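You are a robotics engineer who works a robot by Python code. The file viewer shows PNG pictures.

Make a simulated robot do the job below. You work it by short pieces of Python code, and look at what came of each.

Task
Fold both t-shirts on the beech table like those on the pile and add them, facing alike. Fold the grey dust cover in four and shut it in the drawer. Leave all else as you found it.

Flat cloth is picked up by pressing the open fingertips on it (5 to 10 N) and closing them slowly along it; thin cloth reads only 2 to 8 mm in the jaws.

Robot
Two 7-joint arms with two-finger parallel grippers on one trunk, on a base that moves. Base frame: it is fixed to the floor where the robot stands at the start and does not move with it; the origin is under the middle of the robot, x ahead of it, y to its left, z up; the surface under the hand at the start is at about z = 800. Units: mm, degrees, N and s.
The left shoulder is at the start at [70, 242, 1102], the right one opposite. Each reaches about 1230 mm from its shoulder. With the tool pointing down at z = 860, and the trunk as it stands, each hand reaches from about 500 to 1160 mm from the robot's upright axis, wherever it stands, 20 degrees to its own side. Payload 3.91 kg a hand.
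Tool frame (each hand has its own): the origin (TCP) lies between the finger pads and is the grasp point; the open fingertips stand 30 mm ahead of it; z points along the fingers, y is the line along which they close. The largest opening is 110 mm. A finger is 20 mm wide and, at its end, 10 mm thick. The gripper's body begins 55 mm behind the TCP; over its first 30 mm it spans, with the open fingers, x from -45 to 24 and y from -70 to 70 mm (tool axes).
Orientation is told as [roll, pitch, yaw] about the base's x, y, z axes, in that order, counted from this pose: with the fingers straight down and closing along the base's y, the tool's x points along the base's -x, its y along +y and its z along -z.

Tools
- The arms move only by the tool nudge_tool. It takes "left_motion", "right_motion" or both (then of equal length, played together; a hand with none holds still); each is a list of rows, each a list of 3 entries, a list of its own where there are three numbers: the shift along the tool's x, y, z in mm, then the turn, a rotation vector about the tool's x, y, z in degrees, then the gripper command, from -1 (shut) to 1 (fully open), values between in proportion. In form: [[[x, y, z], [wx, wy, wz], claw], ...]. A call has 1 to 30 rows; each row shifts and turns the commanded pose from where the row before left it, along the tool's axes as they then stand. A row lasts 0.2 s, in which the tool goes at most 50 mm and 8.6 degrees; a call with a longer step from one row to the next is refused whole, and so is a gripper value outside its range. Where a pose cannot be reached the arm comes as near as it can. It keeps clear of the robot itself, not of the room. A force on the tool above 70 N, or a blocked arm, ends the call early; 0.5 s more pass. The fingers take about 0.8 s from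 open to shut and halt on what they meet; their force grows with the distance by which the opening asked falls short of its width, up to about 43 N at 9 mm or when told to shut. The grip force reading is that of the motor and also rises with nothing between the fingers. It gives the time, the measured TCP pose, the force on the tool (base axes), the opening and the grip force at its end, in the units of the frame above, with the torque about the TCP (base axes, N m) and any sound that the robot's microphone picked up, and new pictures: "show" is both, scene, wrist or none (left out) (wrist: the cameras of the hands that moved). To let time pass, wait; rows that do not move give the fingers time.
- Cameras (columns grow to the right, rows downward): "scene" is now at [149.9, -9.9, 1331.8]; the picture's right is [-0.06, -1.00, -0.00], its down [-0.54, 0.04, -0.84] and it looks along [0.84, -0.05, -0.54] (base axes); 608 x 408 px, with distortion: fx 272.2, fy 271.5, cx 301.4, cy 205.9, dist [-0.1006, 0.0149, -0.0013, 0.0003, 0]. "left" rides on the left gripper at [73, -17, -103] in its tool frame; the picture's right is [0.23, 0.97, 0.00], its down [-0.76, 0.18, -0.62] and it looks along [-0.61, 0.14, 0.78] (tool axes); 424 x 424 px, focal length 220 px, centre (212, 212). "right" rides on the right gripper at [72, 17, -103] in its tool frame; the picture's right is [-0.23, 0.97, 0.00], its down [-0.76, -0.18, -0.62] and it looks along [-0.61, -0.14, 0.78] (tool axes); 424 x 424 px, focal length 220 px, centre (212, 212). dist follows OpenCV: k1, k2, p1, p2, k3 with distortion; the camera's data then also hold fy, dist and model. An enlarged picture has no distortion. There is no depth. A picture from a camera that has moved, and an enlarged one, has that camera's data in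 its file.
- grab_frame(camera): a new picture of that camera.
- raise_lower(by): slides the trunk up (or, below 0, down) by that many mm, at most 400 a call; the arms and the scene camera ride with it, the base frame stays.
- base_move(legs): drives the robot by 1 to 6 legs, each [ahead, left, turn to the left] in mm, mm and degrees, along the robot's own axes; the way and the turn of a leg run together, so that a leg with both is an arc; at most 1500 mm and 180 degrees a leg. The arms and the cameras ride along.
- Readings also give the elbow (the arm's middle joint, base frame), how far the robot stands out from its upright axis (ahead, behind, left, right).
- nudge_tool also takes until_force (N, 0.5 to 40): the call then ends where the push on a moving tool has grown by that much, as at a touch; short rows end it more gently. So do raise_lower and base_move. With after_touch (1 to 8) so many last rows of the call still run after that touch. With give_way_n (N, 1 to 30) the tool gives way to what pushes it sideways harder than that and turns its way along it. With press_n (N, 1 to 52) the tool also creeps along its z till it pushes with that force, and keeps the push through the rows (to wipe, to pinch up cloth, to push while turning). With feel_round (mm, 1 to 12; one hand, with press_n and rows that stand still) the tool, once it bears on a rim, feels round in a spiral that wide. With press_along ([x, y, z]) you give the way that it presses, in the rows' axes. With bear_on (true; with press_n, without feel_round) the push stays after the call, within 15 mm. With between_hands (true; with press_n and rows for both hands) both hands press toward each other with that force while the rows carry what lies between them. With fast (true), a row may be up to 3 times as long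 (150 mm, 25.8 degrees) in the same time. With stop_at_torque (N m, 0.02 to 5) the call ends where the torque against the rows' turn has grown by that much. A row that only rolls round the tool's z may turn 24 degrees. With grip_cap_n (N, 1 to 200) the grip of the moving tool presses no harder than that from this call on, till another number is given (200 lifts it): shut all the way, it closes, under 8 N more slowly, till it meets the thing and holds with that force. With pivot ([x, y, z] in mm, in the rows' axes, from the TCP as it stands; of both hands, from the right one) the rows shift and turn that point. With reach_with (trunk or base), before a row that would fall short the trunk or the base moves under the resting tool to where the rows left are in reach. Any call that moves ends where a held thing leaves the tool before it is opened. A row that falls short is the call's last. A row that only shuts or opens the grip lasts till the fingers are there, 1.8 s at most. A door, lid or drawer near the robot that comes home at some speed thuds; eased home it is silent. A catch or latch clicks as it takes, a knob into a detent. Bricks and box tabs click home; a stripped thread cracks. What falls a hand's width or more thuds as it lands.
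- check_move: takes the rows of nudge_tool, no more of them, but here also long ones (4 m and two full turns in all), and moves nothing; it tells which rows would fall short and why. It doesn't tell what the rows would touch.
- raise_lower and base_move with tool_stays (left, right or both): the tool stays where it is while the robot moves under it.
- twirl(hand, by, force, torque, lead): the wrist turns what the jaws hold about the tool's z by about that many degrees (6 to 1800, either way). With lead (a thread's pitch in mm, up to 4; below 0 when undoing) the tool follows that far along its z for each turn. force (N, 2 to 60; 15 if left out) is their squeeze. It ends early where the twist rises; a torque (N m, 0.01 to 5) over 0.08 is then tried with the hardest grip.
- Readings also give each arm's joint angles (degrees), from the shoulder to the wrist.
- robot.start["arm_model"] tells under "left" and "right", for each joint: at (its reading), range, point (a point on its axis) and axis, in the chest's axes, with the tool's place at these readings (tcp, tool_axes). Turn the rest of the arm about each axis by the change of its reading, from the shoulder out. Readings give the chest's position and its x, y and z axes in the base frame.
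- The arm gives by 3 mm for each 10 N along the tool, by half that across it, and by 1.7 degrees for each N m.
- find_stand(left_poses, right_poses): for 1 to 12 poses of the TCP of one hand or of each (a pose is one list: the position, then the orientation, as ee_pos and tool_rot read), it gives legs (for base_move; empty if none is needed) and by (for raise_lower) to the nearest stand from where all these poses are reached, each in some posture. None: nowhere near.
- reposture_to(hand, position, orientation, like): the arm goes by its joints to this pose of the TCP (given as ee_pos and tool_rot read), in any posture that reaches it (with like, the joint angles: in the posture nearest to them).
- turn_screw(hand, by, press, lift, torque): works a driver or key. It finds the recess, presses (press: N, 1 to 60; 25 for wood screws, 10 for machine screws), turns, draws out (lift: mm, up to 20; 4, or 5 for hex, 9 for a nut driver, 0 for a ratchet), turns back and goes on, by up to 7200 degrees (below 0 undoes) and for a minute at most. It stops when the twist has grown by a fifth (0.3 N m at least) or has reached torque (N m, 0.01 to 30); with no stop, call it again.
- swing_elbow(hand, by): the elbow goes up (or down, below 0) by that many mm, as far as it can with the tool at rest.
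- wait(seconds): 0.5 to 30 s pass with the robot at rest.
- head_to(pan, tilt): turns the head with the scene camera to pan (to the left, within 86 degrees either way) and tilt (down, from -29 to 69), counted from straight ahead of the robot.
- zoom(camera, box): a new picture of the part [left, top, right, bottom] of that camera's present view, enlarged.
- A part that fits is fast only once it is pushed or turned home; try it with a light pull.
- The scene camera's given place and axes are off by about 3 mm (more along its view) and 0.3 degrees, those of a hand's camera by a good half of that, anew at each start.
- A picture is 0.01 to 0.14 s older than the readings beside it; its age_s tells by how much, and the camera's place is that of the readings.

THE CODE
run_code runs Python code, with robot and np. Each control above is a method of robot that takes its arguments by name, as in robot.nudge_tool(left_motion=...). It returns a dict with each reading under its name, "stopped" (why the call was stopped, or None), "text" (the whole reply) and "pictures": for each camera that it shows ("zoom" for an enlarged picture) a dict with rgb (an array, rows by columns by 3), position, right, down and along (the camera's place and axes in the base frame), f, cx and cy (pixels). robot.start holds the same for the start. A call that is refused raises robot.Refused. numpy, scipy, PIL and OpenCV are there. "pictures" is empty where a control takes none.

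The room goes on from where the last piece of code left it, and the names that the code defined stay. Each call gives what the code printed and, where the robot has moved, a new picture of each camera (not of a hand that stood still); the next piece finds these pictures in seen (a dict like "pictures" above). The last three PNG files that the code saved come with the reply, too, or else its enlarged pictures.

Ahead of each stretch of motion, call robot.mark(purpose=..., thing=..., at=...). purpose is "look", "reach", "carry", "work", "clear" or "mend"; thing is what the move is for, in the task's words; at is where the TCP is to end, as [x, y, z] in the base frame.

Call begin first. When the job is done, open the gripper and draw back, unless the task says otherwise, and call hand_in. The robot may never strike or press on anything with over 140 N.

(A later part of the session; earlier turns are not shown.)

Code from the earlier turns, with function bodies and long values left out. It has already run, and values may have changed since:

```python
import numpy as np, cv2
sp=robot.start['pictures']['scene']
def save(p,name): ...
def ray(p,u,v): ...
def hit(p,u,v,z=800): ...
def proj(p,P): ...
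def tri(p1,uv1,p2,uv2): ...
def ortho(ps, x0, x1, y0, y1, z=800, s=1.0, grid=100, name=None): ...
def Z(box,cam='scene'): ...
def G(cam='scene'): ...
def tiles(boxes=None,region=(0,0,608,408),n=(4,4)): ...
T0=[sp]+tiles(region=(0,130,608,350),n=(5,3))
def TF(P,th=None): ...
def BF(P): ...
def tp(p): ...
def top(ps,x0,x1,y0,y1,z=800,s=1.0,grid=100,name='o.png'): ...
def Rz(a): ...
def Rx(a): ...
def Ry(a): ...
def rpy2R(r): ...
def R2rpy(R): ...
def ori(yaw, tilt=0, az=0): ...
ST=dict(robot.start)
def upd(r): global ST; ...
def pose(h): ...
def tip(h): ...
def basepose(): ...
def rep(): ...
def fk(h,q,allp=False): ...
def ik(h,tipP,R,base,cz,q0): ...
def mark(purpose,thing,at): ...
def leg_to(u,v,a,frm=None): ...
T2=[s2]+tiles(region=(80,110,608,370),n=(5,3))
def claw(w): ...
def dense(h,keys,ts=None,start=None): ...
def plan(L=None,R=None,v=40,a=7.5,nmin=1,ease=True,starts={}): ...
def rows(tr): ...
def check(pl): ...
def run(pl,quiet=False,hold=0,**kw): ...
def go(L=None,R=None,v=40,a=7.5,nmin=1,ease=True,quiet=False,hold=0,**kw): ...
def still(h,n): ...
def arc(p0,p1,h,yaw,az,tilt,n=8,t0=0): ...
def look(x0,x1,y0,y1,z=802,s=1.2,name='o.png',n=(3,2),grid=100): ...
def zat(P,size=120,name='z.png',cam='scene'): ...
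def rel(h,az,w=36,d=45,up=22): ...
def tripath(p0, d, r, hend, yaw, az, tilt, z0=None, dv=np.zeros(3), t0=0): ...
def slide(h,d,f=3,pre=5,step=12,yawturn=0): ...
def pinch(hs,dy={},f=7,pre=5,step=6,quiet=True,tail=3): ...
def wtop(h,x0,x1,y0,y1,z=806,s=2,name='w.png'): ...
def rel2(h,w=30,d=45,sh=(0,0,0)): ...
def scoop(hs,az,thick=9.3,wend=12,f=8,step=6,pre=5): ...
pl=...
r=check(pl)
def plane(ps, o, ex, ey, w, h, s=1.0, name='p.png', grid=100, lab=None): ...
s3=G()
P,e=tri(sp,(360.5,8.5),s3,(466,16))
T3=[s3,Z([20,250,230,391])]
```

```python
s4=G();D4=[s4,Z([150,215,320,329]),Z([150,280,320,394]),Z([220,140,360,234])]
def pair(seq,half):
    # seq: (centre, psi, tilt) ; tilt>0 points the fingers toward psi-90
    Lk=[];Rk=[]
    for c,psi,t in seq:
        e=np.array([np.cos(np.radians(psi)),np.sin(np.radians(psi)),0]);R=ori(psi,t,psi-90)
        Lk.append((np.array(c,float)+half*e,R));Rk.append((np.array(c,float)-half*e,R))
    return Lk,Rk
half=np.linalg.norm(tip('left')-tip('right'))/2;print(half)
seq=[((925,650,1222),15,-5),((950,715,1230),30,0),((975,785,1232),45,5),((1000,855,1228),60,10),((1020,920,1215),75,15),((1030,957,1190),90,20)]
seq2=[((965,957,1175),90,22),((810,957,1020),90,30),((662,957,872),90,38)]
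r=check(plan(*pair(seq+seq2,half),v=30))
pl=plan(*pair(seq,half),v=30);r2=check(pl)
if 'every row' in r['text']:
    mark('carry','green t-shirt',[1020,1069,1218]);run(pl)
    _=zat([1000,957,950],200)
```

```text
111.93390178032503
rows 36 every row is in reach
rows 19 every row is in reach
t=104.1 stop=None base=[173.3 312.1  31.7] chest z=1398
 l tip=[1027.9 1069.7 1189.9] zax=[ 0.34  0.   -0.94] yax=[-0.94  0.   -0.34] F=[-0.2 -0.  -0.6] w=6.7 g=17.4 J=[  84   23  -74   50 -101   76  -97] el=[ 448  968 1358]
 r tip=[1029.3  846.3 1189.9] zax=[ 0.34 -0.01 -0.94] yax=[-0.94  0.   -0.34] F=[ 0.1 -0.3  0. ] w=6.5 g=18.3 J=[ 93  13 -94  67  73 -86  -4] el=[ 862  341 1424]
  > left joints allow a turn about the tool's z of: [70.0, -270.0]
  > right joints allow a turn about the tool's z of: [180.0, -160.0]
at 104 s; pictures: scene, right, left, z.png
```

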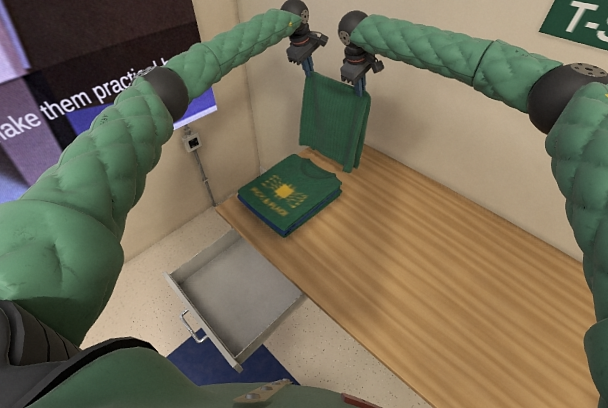

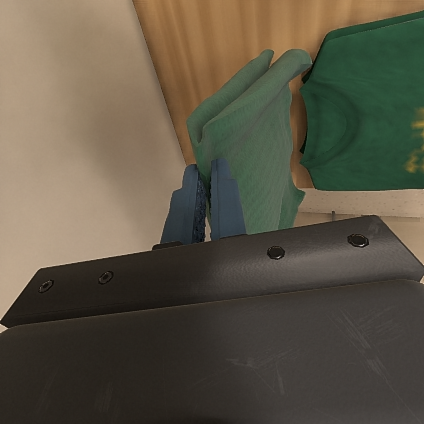

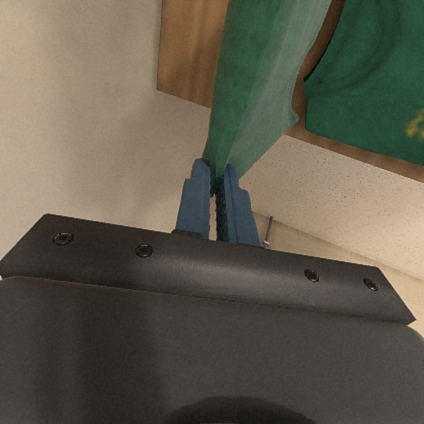

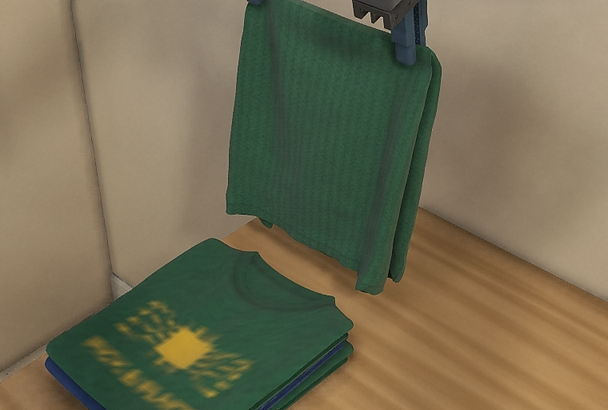

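```python
plane([G(),Z([270,60,410,154]),Z([260,110,400,204])],(1015,1150,1250),(0,-1,0),(0,0,-1),400,450,s=1.4,grid=50)
a=top([G('right')],780,1100,780,1130,z=850,s=1.5,name=None,grid=50);b=top(D4,600,1100,780,1130,z=850,s=1.5,name=None,grid=50)
save(np.hstack([np.pad(a,((0,b.shape[0]-a.shape[0]),(0,0),(0,0))),b]),'o.png')
```

```text
at 105 s; pictures: p.png, o.png
```

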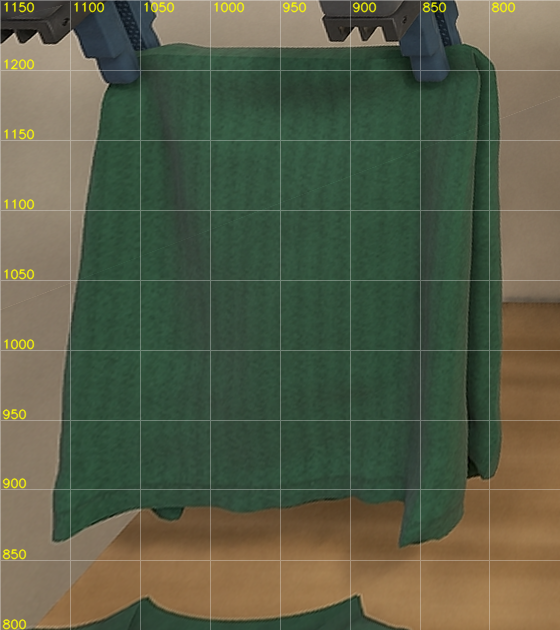

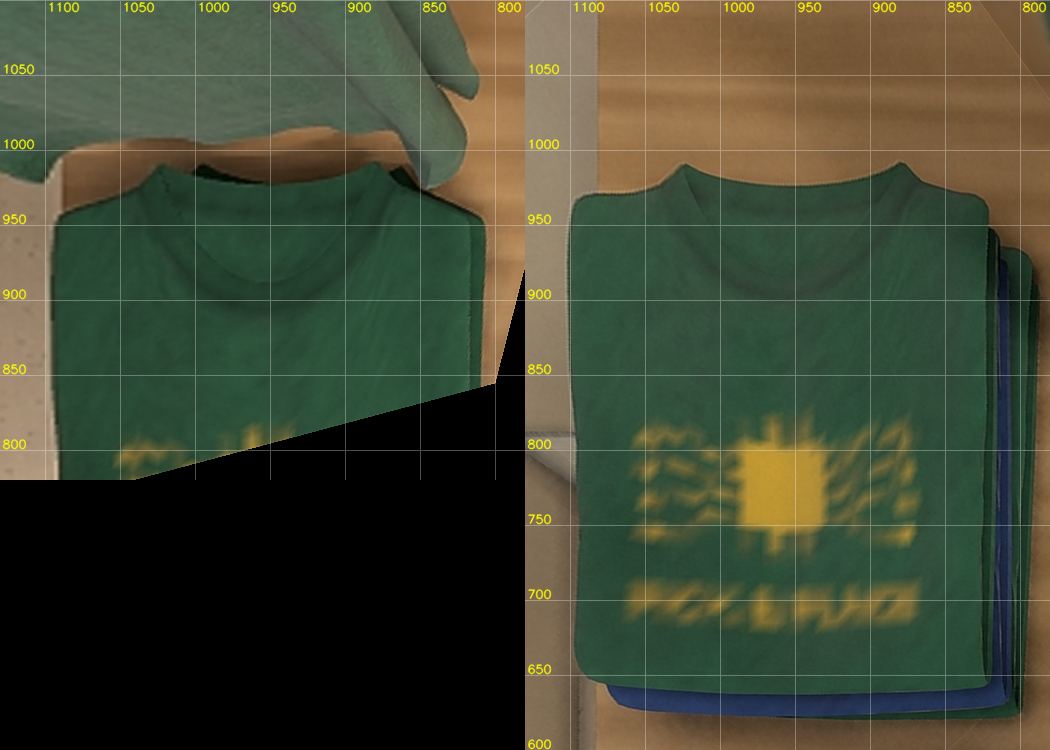

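```python
seq2=[((1025,957,1150),90,22),((960,957,1140),90,24),((900,957,1100),90,26),((790,957,995),90,32),((672,957,878),90,38)]
pl=plan(*pair(seq2,half),v=24);r=check(pl)
if 'every row' in r['text']:
    mark('carry','green t-shirt',[654,1069,902]);run(pl)
    _=look(560,1100,760,1200,z=865,s=1.5,n=(2,2),grid=50)
    _=zat([810,957,865],140)
```

```text
rows 23 every row is in reach
t=110.3 stop=None base=[173.3 312.1  31.7] chest z=1400
 l tip=[ 671.9 1067.6  878.3] zax=[ 0.61 -0.01 -0.79] yax=[-0.79 -0.   -0.61] F=[0.4 0.1 0.1] w=6.6 g=17.2 J=[  49   62  -73   97 -116   35  -83] el=[  56 1058 1220]
 r tip=[672.  845.9 877.7] zax=[ 0.62  0.01 -0.79] yax=[-0.79  0.   -0.62] F=[ 0.6 -0.7  1.4] w=6.5 g=18.1 J=[  76   -1 -113   89   45  -92   43] el=[ 780  448 1255]
  > left joints allow a turn about the tool's z of: [150.0, -320.0]
  > right joints allow a turn about the tool's z of: [180.0, -230.0]
at 110 s; pictures: scene, right, left, o.png, z.png
```

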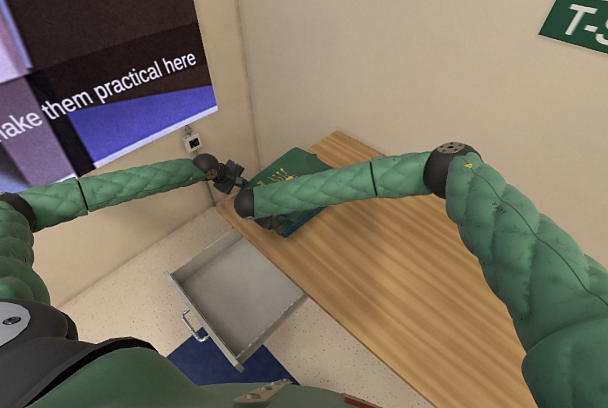

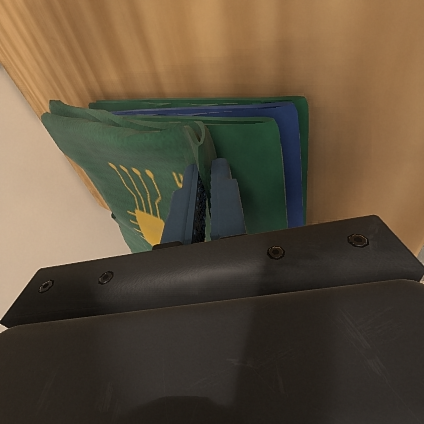

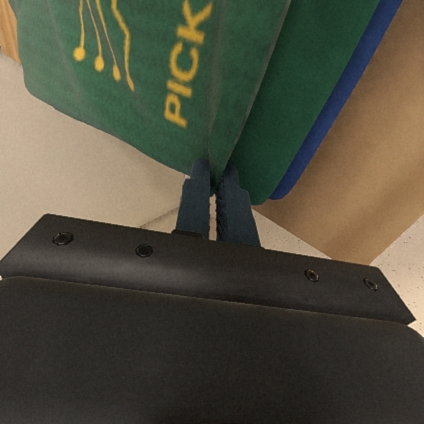

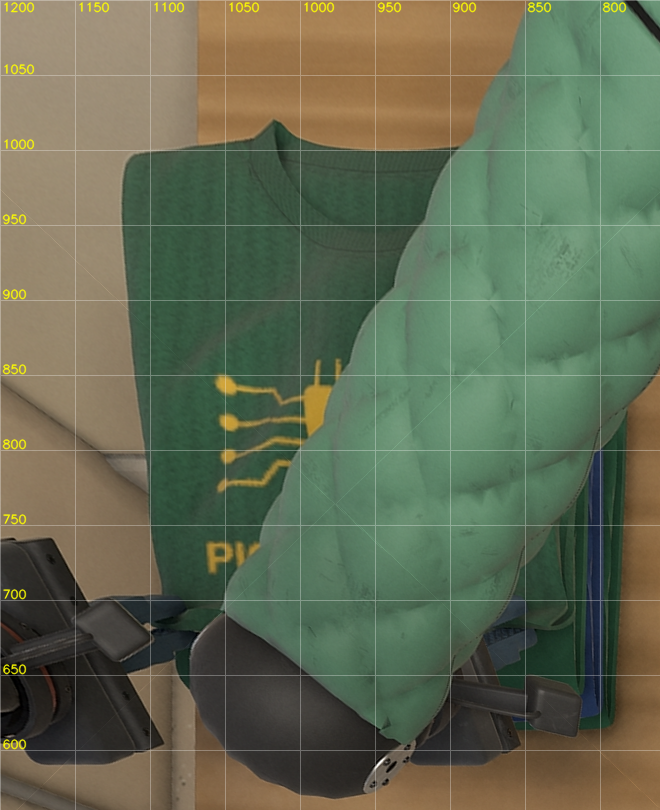

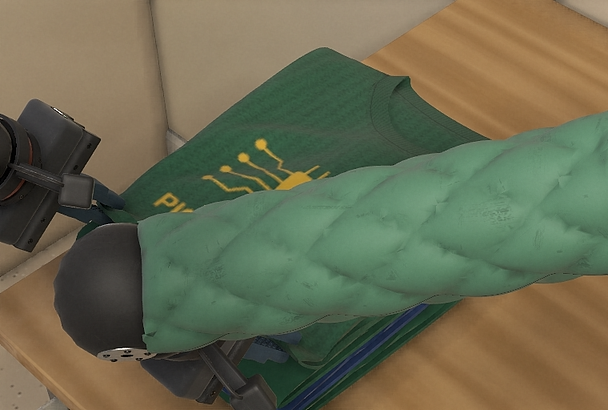

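```python
mark('carry','green t-shirt',[636,1069,896])
go(*pair([((654,956,872),90,40)],half),v=10,quiet=True)
mark('clear','green t-shirt',[600,900,1020])
Lk=rel2('left',w=34,d=45)[1:]+[((600,1020,980),ori(90,20,0),60)]
Rk=rel2('right',w=34,d=45)[1:]+[((600,600,980),ori(70,20,0),60)]
pl=plan(Lk,Rk,v=40);r=check(pl)
if 'every row' in r['text']:
    run(pl)
    _=look(560,1100,760,1200,z=868,s=1.5,n=(2,2),grid=50)
    _=zat([810,957,865],140)
```

```text
rows 11 every row is in reach
t=114.4 stop=None base=[173.3 312.1  31.7] chest z=1400
 l tip=[ 598.8 1021.5  978.7] zax=[ 0.35 -0.   -0.94] yax=[-0.94  0.   -0.35] F=[-0.4  0.3 -0.1] w=59.2 g=0.1 J=[  57   68  -74  111 -111   61  -78] el=[  27 1072 1280]
 r tip=[600.6 600.5 979.5] zax=[ 0.34 -0.   -0.94] yax=[-0.88  0.34 -0.32] F=[-0.1 -0.2  0.8] w=60.7 g=0.1 J=[  73   23 -102  128   53 -100   68] el=[ 870  238 1244]
  > left joints allow a turn about the tool's z of: [90.0, -300.0]
  > right joints allow a turn about the tool's z of: [120.0, -270.0]
at 114 s; pictures: scene, right, left, o.png, z.png
```

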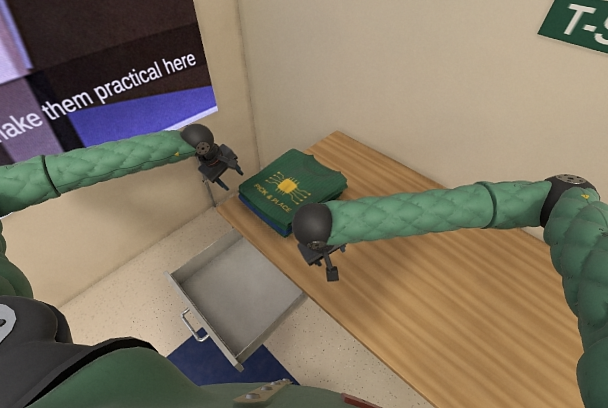

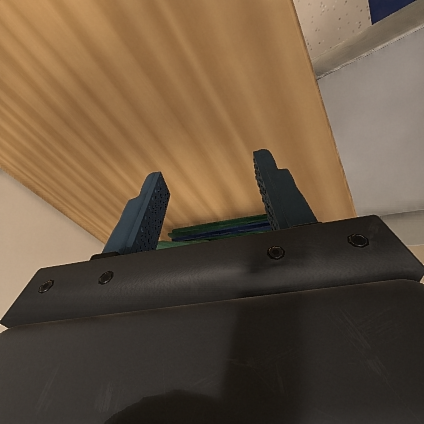

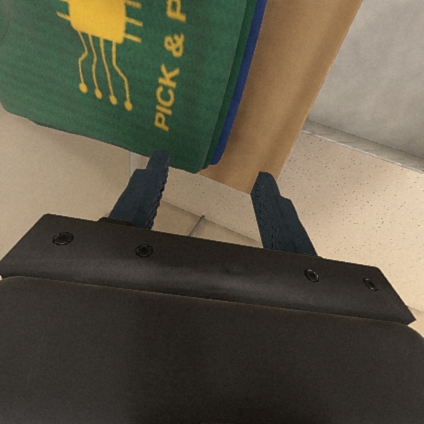

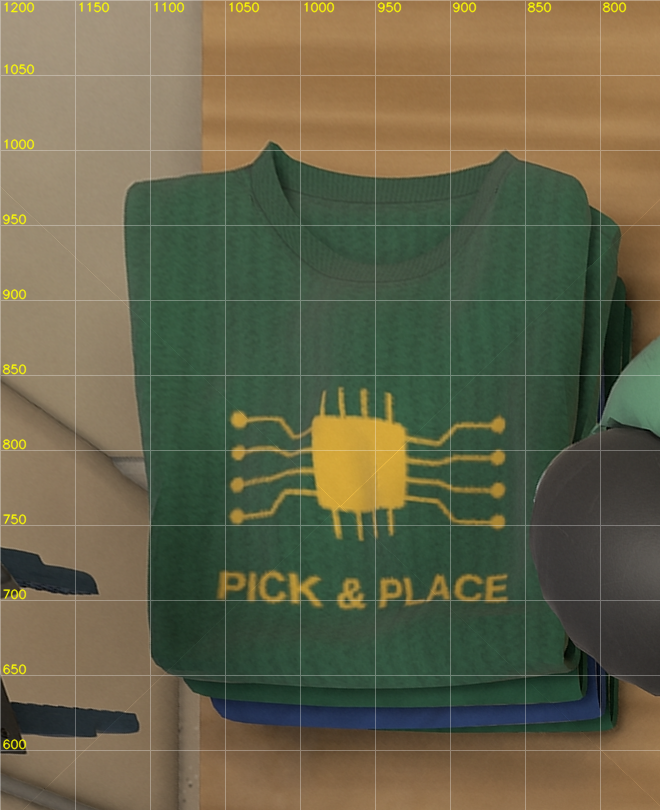

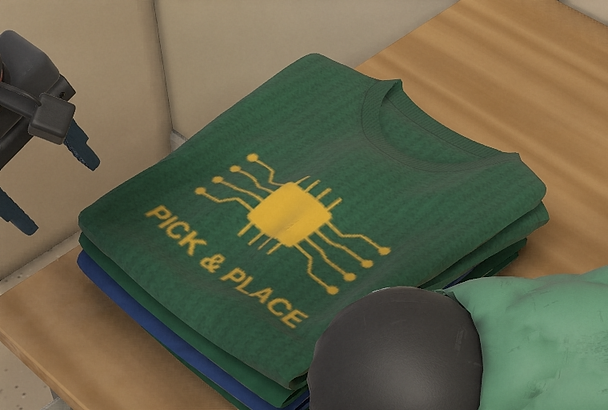

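```python
mark('reach','blue t-shirt',[660,-10,1010])
upd(robot.base_move(legs=[leg_to(150,-40,0)]))
upd(robot.head_to(pan=-12,tilt=50));rep()
```

```text
t=118.6 stop=None base=[ 1.526e+02 -5.230e+01  1.000e-01] chest z=1400
 l tip=[888.9 331.5 979.3] zax=[ 0.29 -0.19 -0.94] yax=[-0.8   0.5  -0.35] F=[ 0.1  0.4 -0.3] w=59.2 g=0.1 J=[  57   68  -74  111 -111   61  -78] el=[ 430  677 1279]
 r tip=[668.  -27.1 979.7] zax=[ 0.29 -0.18 -0.94] yax=[-0.57  0.76 -0.32] F=[-0.2 -0.   0.7] w=60.7 g=0.0 J=[  73   24 -102  128   53 -101   68] el=[ 706 -477 1244]
at 119 s; pictures: scene, right, left
```

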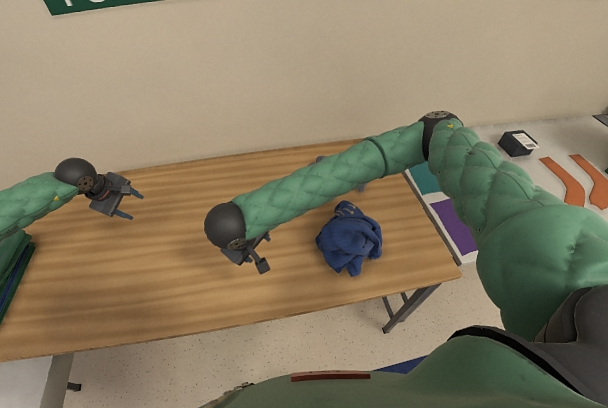

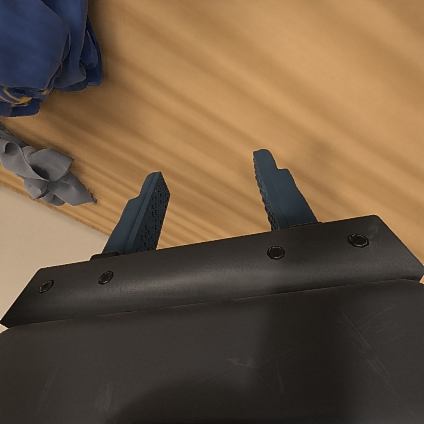

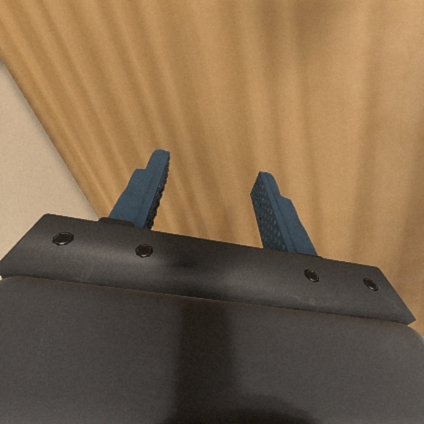

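```python
zb=Z([300,195,400,280]);save(cv2.resize(zb['rgb'],None,fx=1.6,fy=1.6,interpolation=cv2.INTER_CUBIC),'z.png')
def bright(im,g=0.7): return (255*(im/255.)**g).astype(np.uint8)
zr=Z([0,0,130,130],'right');save(bright(zr['rgb']),'z2.png')
save(bright(top([zb],580,1000,-550,-180,z=830,s=2,name=None,grid=50)),'o.png')
```

```text
at 119 s; pictures: z.png, z2.png, o.png
```

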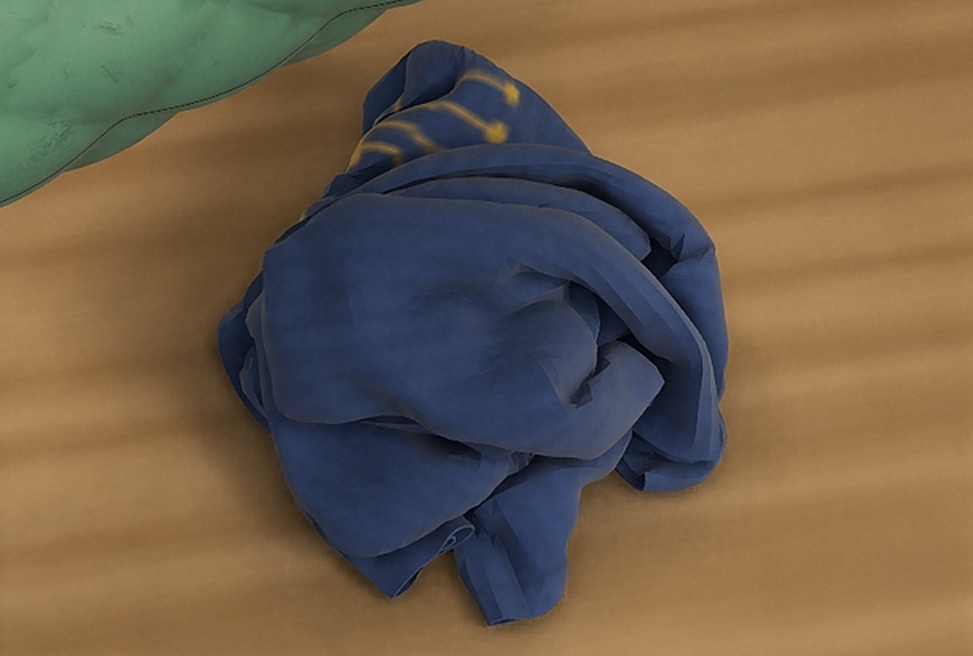

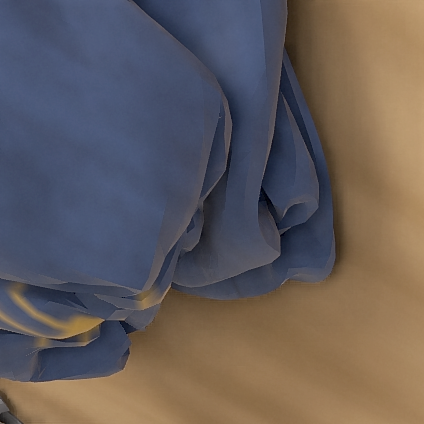

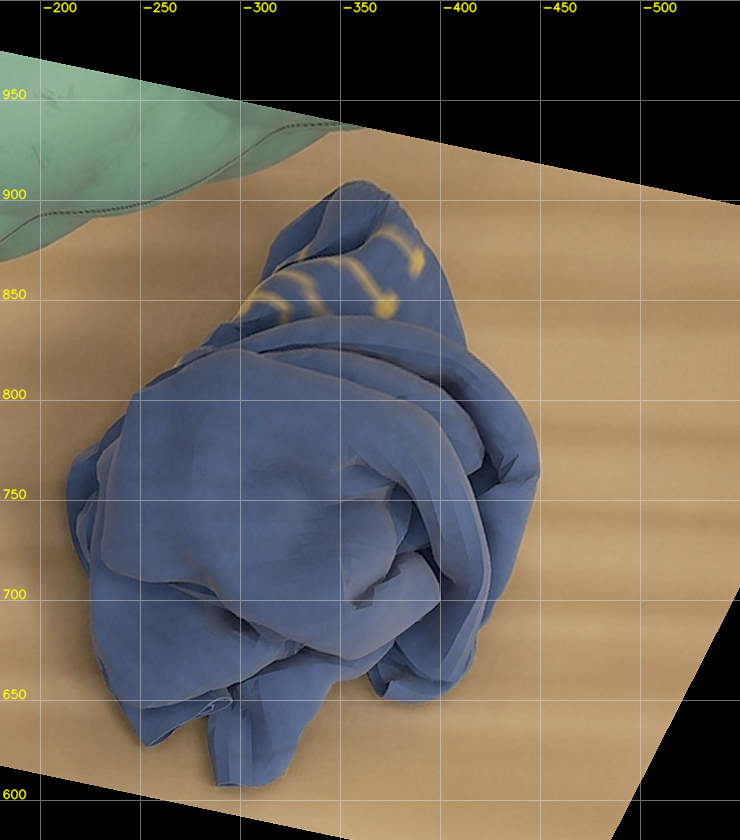

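```python
z=zat([640,-290,815],50,name=None);save(cv2.resize(bright(z['rgb'],0.6),None,fx=1.6,fy=1.6,interpolation=cv2.INTER_CUBIC),'z.png')
a=[bright(top(T,580,760,-400,-180,z=812,s=2.5,name=None,grid=50),0.6) for T in [T0,T2,[zb]]]
save(np.hstack(a),'o.png')
```

```text
at 119 s; pictures: z.png, o.png
```

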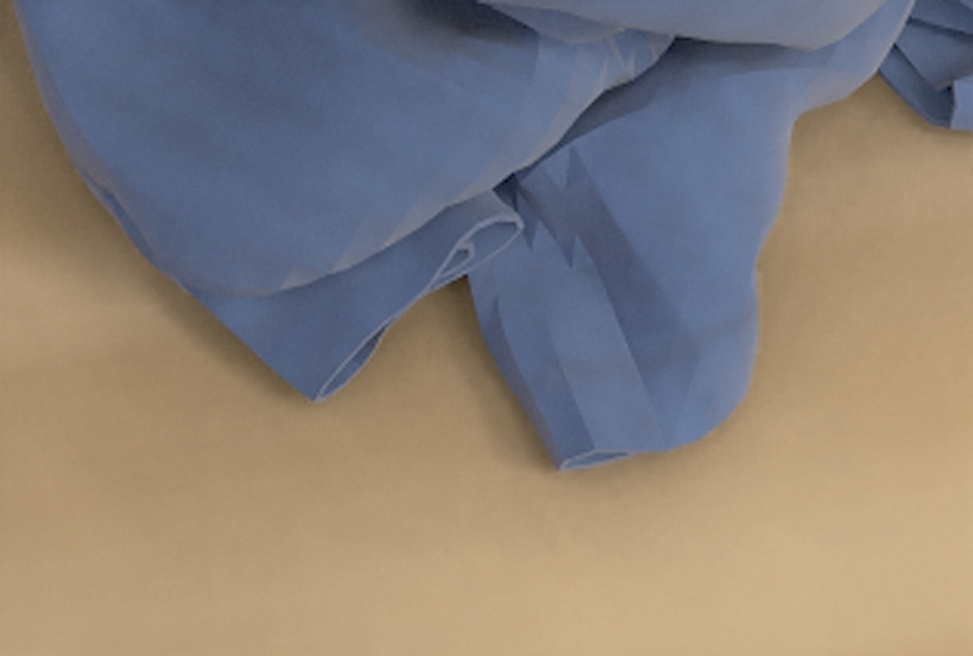

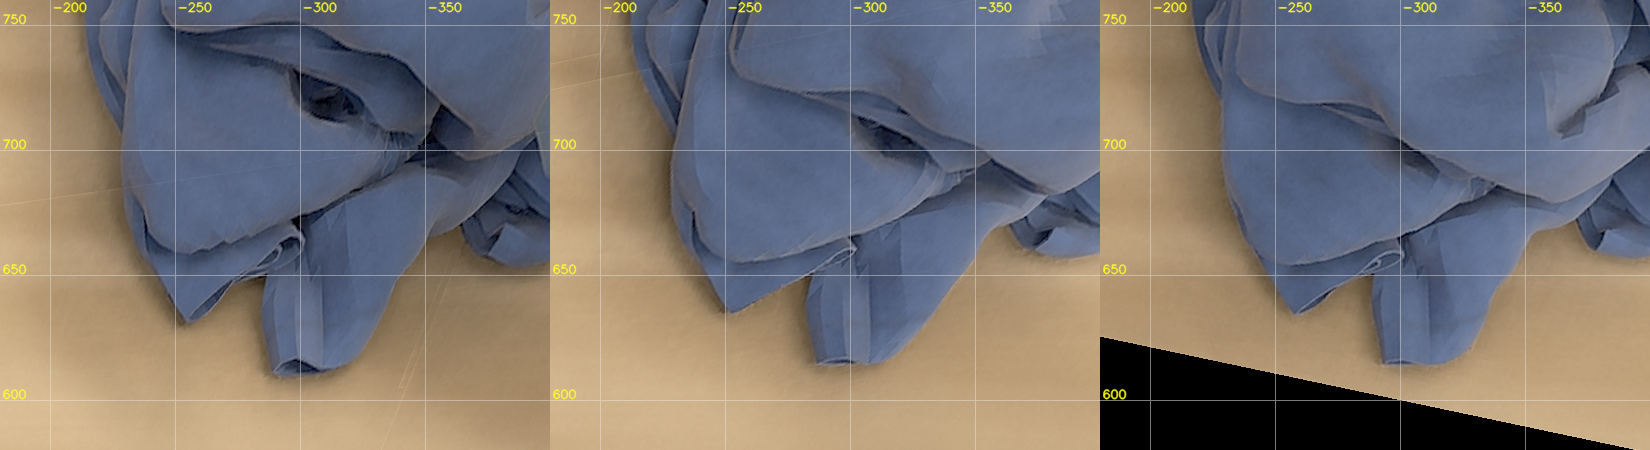

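```python
pl=plan(R=[((640,-215,930),ori(38),40),((640,-256,860),ori(32),38)],v=40);r=check(pl)
if 'every row' in r['text']:
    mark('reach','blue t-shirt, free corner',[642,-258,832]);run(pl)
    w=G('right');save(bright(Z([130,60,330,260],'right')['rgb'],.6),'z.png')
    save(np.hstack([bright(top([w],580,720,-350,-180,z=zz,s=3,name=None,grid=50),0.6) for zz in (805,815)]),'o.png')
```

```text
rows 9 every row is in reach
t=120.8 stop=None base=[ 1.526e+02 -5.230e+01  1.000e-01] chest z=1399
 l tip=[889.  330.9 979.5] zax=[ 0.29 -0.19 -0.94] yax=[-0.8   0.5  -0.35] F=[-0.1  0.4  0.2] w=59.2 g=0.1 J=[  57   68  -74  111 -111   61  -78] el=[ 429  678 1279]
 r tip=[ 640.1 -256.3  859.3] zax=[ 0. -0. -1.] yax=[-0.53  0.85 -0.  ] F=[-0.1 -0.   0.6] w=39.7 g=0.0 J=[  65   55 -104  128   55  -73   48] el=[ 521 -717 1247]
  > right joints allow a turn about the tool's z of: [130.0, -240.0]
at 121 s; pictures: scene, right, z.png, o.png
```

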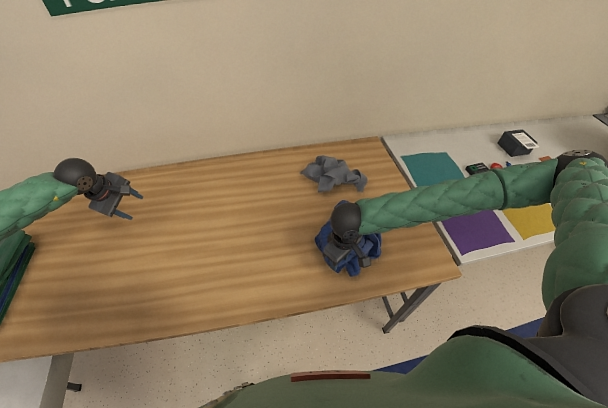

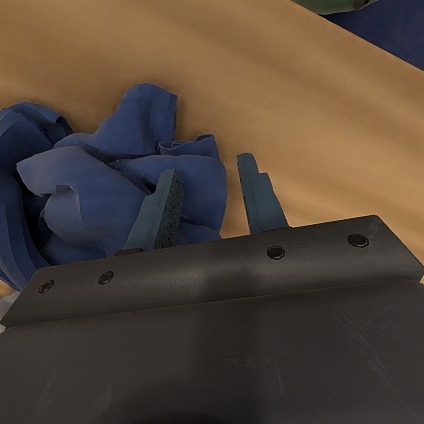

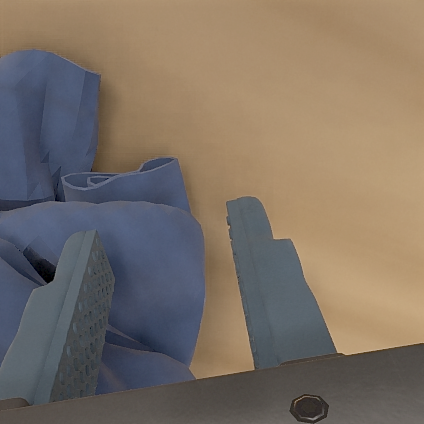

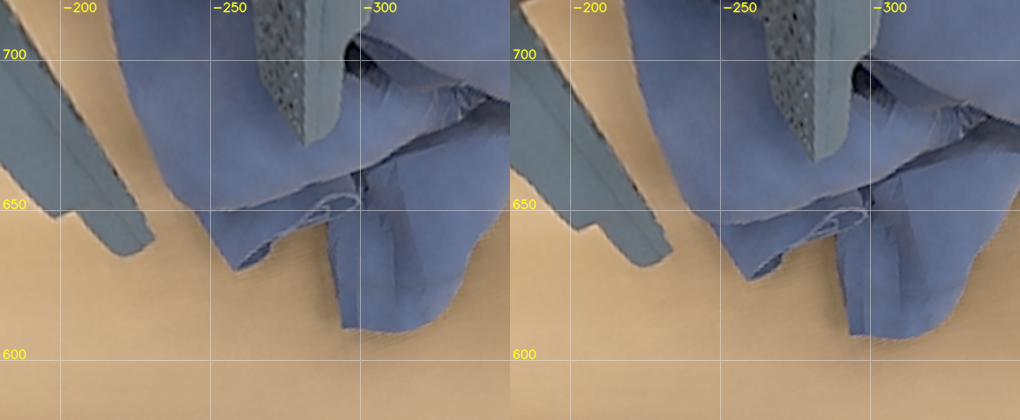

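```python
Rg=ori(32,20,32)
go(R=[((624,-267,828),Rg,38),((636,-260,811),Rg,38)],v=20,quiet=True)
pinch(['right'],{'right':0},f=6,pre=4)
save(bright(Z([130,60,330,260],'right')['rgb'],.6),'z.png')
```

```text
pressed {'right': (array([ 637.6, -258.7,  807.6]), [-0.4, 0.0, 1.5])}
t=128.1 stop=None base=[ 1.526e+02 -5.230e+01  1.000e-01] chest z=1399
 l tip=[888.8 331.2 979.7] zax=[ 0.29 -0.19 -0.94] yax=[-0.8   0.5  -0.35] F=[-0.1  0.3  0.1] w=59.2 g=0.0 J=[  57   68  -74  110 -111   61  -78] el=[ 430  677 1279]
 r tip=[ 639.5 -258.5  804.1] zax=[ 0.3   0.18 -0.94] yax=[-0.52  0.85 -0.  ] F=[ 0.  -0.2  6.3] w=2.6 g=42.9 J=[  54   60 -104  129   27  -56   56] el=[ 459 -744 1216]
  > right joints allow a turn about the tool's z of: [200.0, -260.0]
at 128 s; pictures: scene, right, z.png
```

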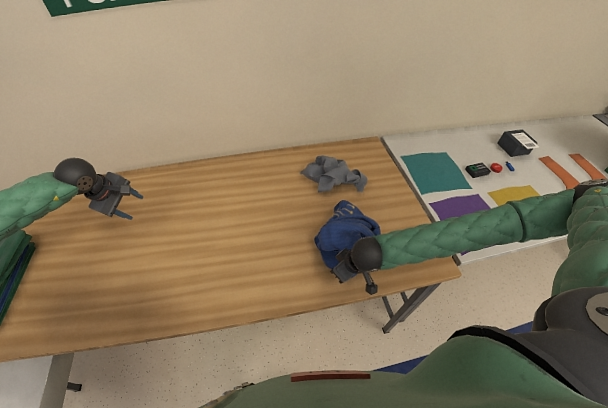

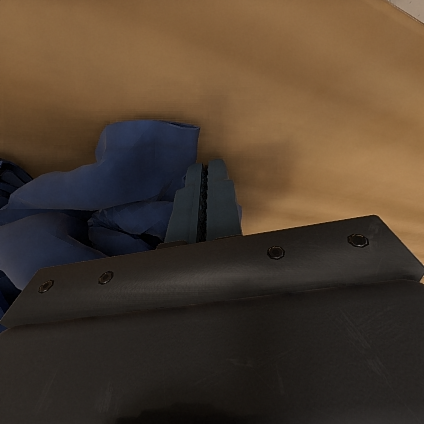

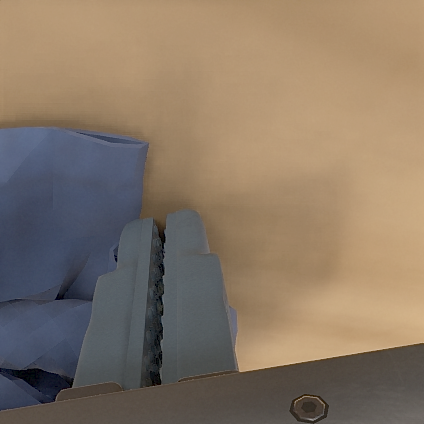

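```python
pl=plan(R=[((680,-220,920),ori(32,25,32)),((800,-60,1250),ori(35,45,35)),((850,20,1560),ori(40,70,40))],v=42);r=check(pl)
if 'every row' in r['text']:
    mark('work','blue t-shirt',[828,2,1660]);run(pl,quiet=True)
    if not ST['stopped']:
        upd(robot.raise_lower(by=88))
        upd(robot.head_to(pan=5,tilt=32))
    rep()
```

```text
rows 21 every row is in reach
t=136.3 stop=None base=[ 1.526e+02 -5.230e+01  1.000e-01] chest z=1488
 l tip=[ 889.   331.9 1067.5] zax=[ 0.29 -0.19 -0.94] yax=[-0.8   0.5  -0.35] F=[0.2 0.5 0. ] w=59.2 g=0.0 J=[  57   68  -73  111 -111   61  -78] el=[ 428  678 1367]
 r tip=[ 853.6   18.5 1645.5] zax=[ 0.72  0.61 -0.34] yax=[-0.64  0.76  0.  ] F=[-0.5  0.4 -1. ] w=2.5 g=43.0 J=[ 97  37 -68 125  54 -64  57] el=[ 668 -591 1560]
at 136 s; pictures: scene, right, left
```

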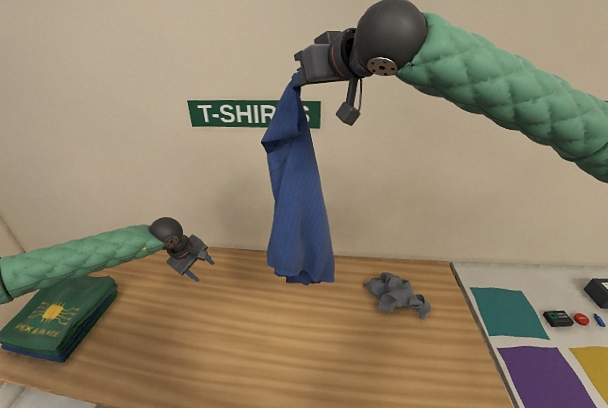

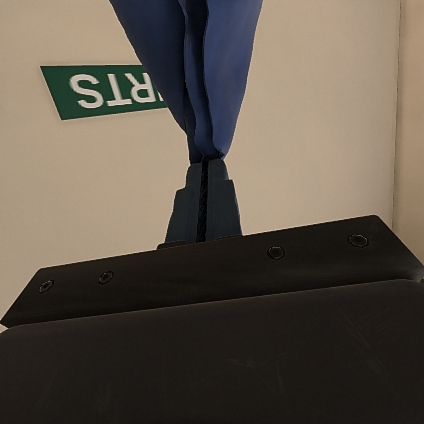

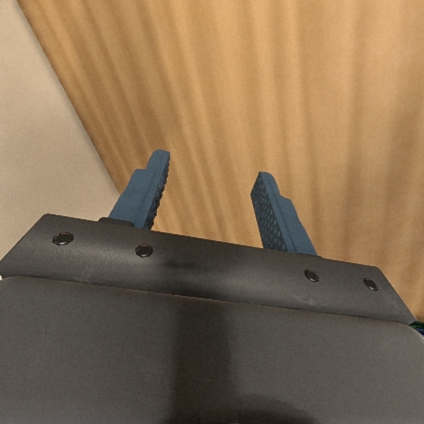

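```python
def hang(u,v0,v1,z0,z1,s=1.3,name='p.png',n=4,g=.6,grid=100):
    p=G();q=tp(p);T=[p]
    zs=np.linspace(z0,z1,n+1)
    for a,b in zip(zs[:-1],zs[1:]):
        uv=proj(q,np.array([[u,v0,a],[u,v1,a],[u,v0,b],[u,v1,b]]))
        if not np.isfinite(uv).all(): continue
        l,t=np.clip(uv.min(0)-3,0,[600,400]);r_,bb=np.clip(uv.max(0)+3,[l+8,t+8],[608,408]);T.append(Z([l,t,r_,bb]))
    im=plane(T,(u,v1,z1),(0,-1,0),(0,0,-1),v1-v0,z1-z0,s=s,name=None,grid=grid);im=bright(im,g)
    if name: save(im,name)
    return T
H1=hang(850,-200,250,800,1700)
z=Z([240,60,350,170]);save(bright(z['rgb'],.55),'z.png');print(z['rgb'].shape)
z=Z([250,205,350,300]);save(bright(z['rgb'],.55),'z2.png')
```

```text
(410, 608, 3)
at 136 s; pictures: p.png, z.png, z2.png
```

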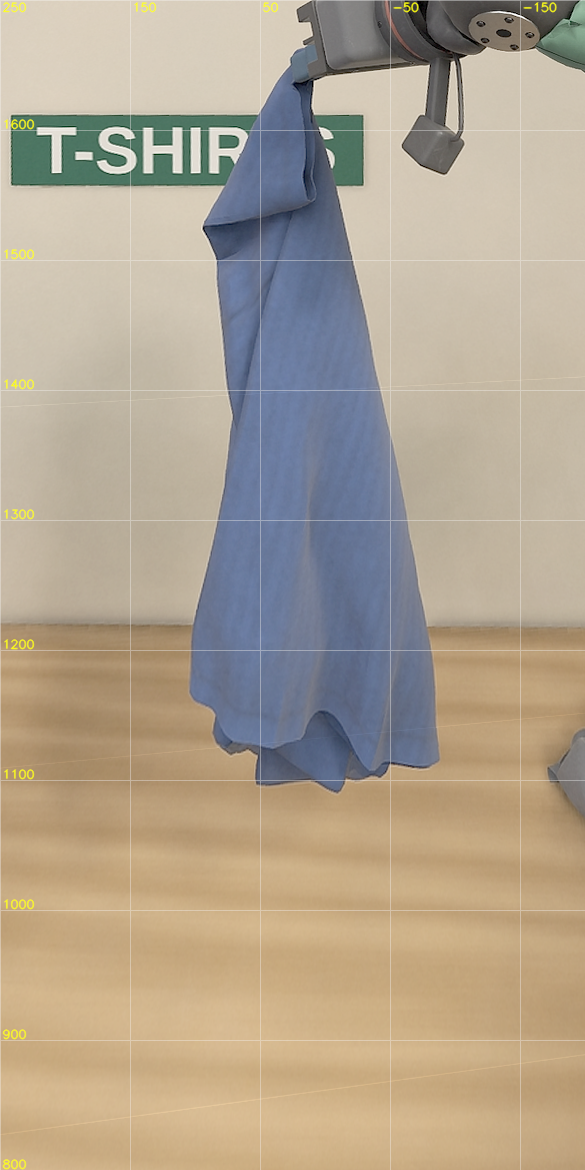

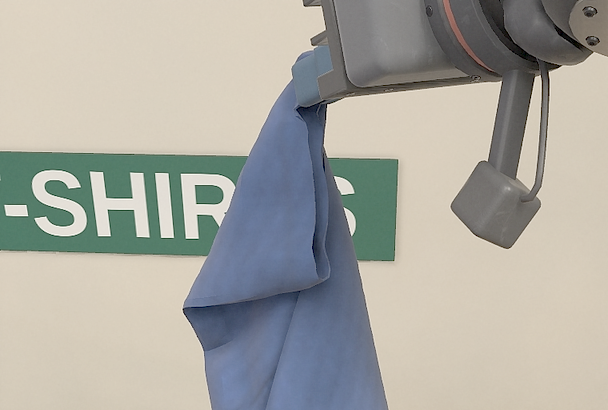

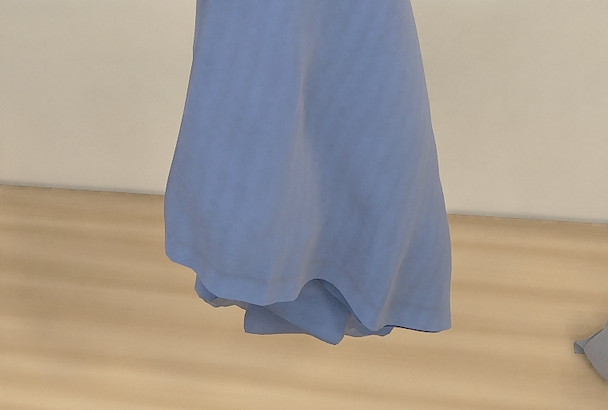

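```python
pl=plan(L=[((860,320,1140),ori(90,85,-90),60)],v=40);r=check(pl)
if 'every row' in r['text']:
    mark('reach','blue t-shirt, hem corner',[860,350,1142]);run(pl)
    wl=G('left');save(bright(Z([70,0,370,220],'left')['rgb'],.6),'z.png')
    save(bright(plane([wl],(650,20,1350),(1,0,0),(0,0,-1),450,500,s=1.5,name=None,grid=50),.6),'p.png')
```

```text
rows 13 every row is in reach
t=139.6 stop=None base=[ 1.526e+02 -5.230e+01  1.000e-01] chest z=1488
 l tip=[ 860.5  320.2 1139.8] zax=[-0.   -1.   -0.08] yax=[-1.  0. -0.] F=[-0.6 -0.3 -0.5] w=59.2 g=0.0 J=[  38   66  -56   90  -19   69 -105] el=[ 389  674 1306]
 r tip=[ 853.7   18.7 1645.6] zax=[ 0.72  0.61 -0.34] yax=[-0.64  0.76  0.  ] F=[-0.6  0.4 -1.1] w=2.5 g=43.1 J=[ 97  37 -68 125  55 -64  57] el=[ 667 -591 1560]
  > left joints allow a turn about the tool's z of: [100.0, -310.0]
at 140 s; pictures: scene, left, z.png, p.png
```

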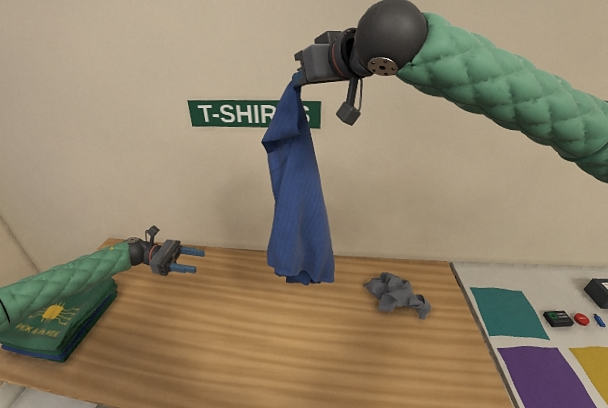

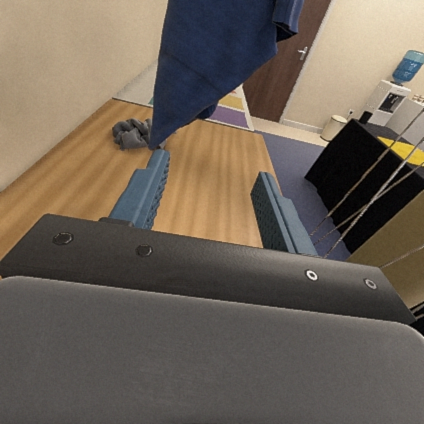

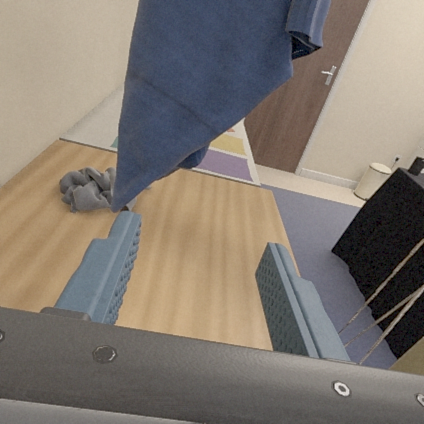

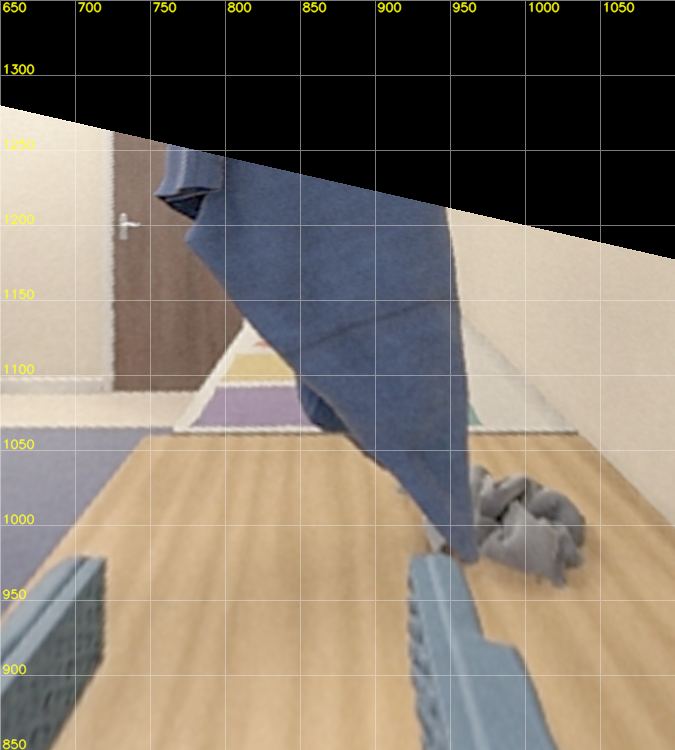

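```python
zs=Z([258,235,338,289]);zl=Z([140,0,320,180],'left')
def up(im,f): return cv2.resize(im,None,fx=f,fy=f,interpolation=cv2.INTER_CUBIC)
def epi(pa,uvs,pb,im,f=1,d=(150,1200)):
    cols=[(255,0,0),(0,255,0),(255,255,0),(255,0,255),(0,255,255),(255,128,0)]
    for k,uv in enumerate(uvs):
        P=np.array(pa['position'])+np.linspace(*d,200)[:,None]*ray(pa,*uv)
        q=proj(pb,P)*f;q=q[np.isfinite(q).all(1)&(abs(q)<5000).all(1)]
        cv2.polylines(im,[q.astype(np.int32)],False,cols[k%6],1,cv2.LINE_AA)
    return im
def dots(im,uvs,f=1):
    cols=[(255,0,0),(0,255,0),(255,255,0),(255,0,255),(0,255,255),(255,128,0)]
    for k,uv in enumerate(uvs): cv2.circle(im,(int(uv[0]*f),int(uv[1]*f)),4,cols[k%6],1,cv2.LINE_AA)
    return im
def enh(im,lo=1,hi=85):
    m=im[...,2].astype(float)>im[...,0]*1.15
    g=im.astype(float)
    b=np.percentile(g[m][:,2],99) if m.sum()>100 else 255
    return np.clip(255*(g/(b*1.05))**0.9,0,255).astype(np.uint8)
uvs=[(150,148),(222,96),(276,53),(276,40),(300,33),(207,119)]
save(epi(wl,uvs,zs,up(enh(zs['rgb']),1.6),1.6),'z.png')
im=up(enh(zl['rgb']),2);save(dots(im,[proj(zl,np.array(wl['position'])+400*ray(wl,*uv)) for uv in uvs],2),'z2.png')
```

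```text
at 140 s; pictures: z.png, z2.png
```

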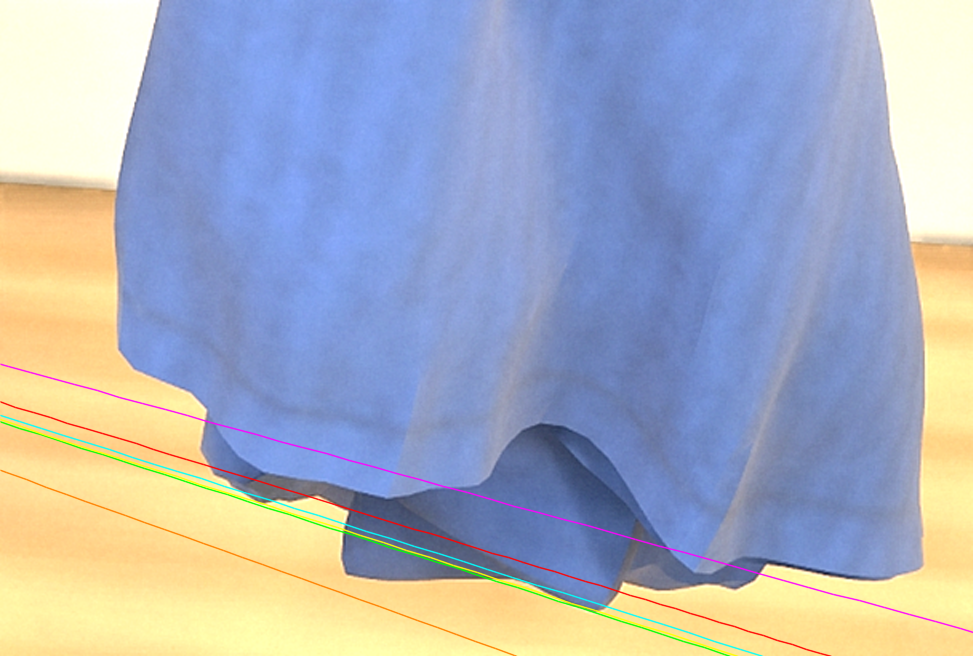

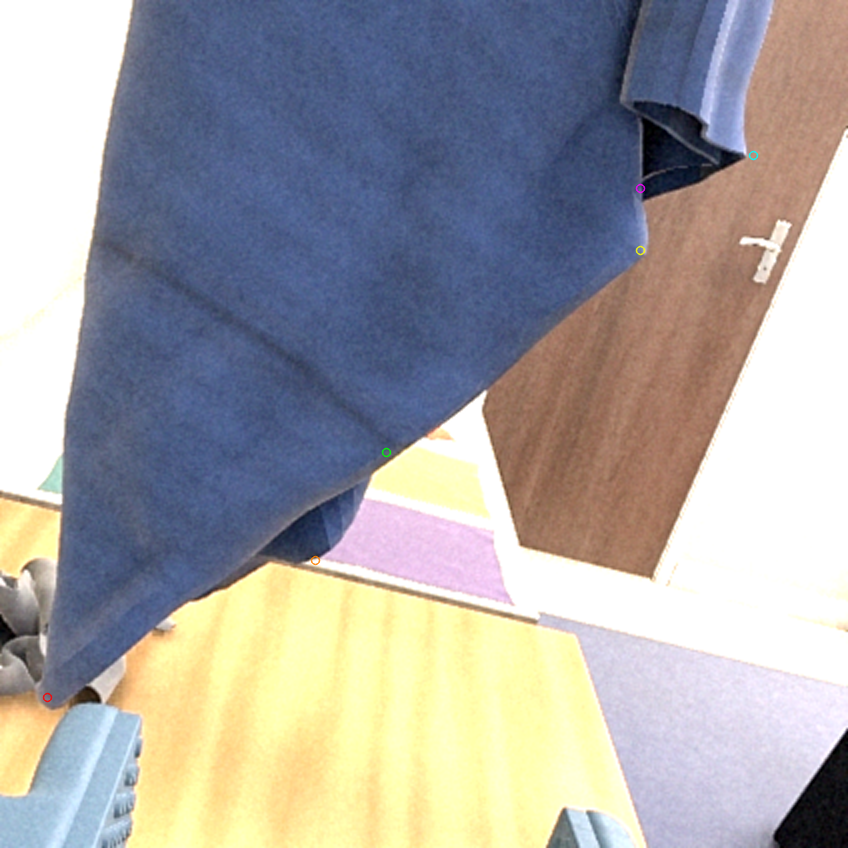

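```python
for nm,a,b in [('tip',(24,352),(235,478)),('shoulder',(195,228),(262,500)),('collar',(322,130),(225,480))]:
    P,e=tri(zl,a,zs,(b[0]/1.6,b[1]/1.6));print(nm,np.round(TF(P)),round(e,1))
def frame(z,x):
    z=np.array(z,float);z/=np.linalg.norm(z);x=np.array(x,float);x-=z*(x@z);x/=np.linalg.norm(x)
    return np.stack([x,np.cross(z,x),z],1)
Rh=frame([1,0,0.1],[0,0,1])
pl=plan(L=[((770,210,1125),frame([1,-0.8,0],[0,0,1]),50),((760,85,1118),Rh,44)],v=40);r=check(pl)
q,e,el=ik('left',(860,80,1130),Rh,basepose(),1488,ST['left_joint angles']);print(np.round(q),e,el)
```

```text
tip [ 948.  100. 1021.] 0.9
shoulder [ 846.   72. 1123.] 2.9
collar [ 786.   68. 1193.] 5.2
rows 14 every row is in reach
[  -4.   16.  -25.  121.  -54.  -34. -120.] 0.01147125570231383 [229.25498471 324.30215968 962.2990039 ]
at 140 s; pictures: scene
```

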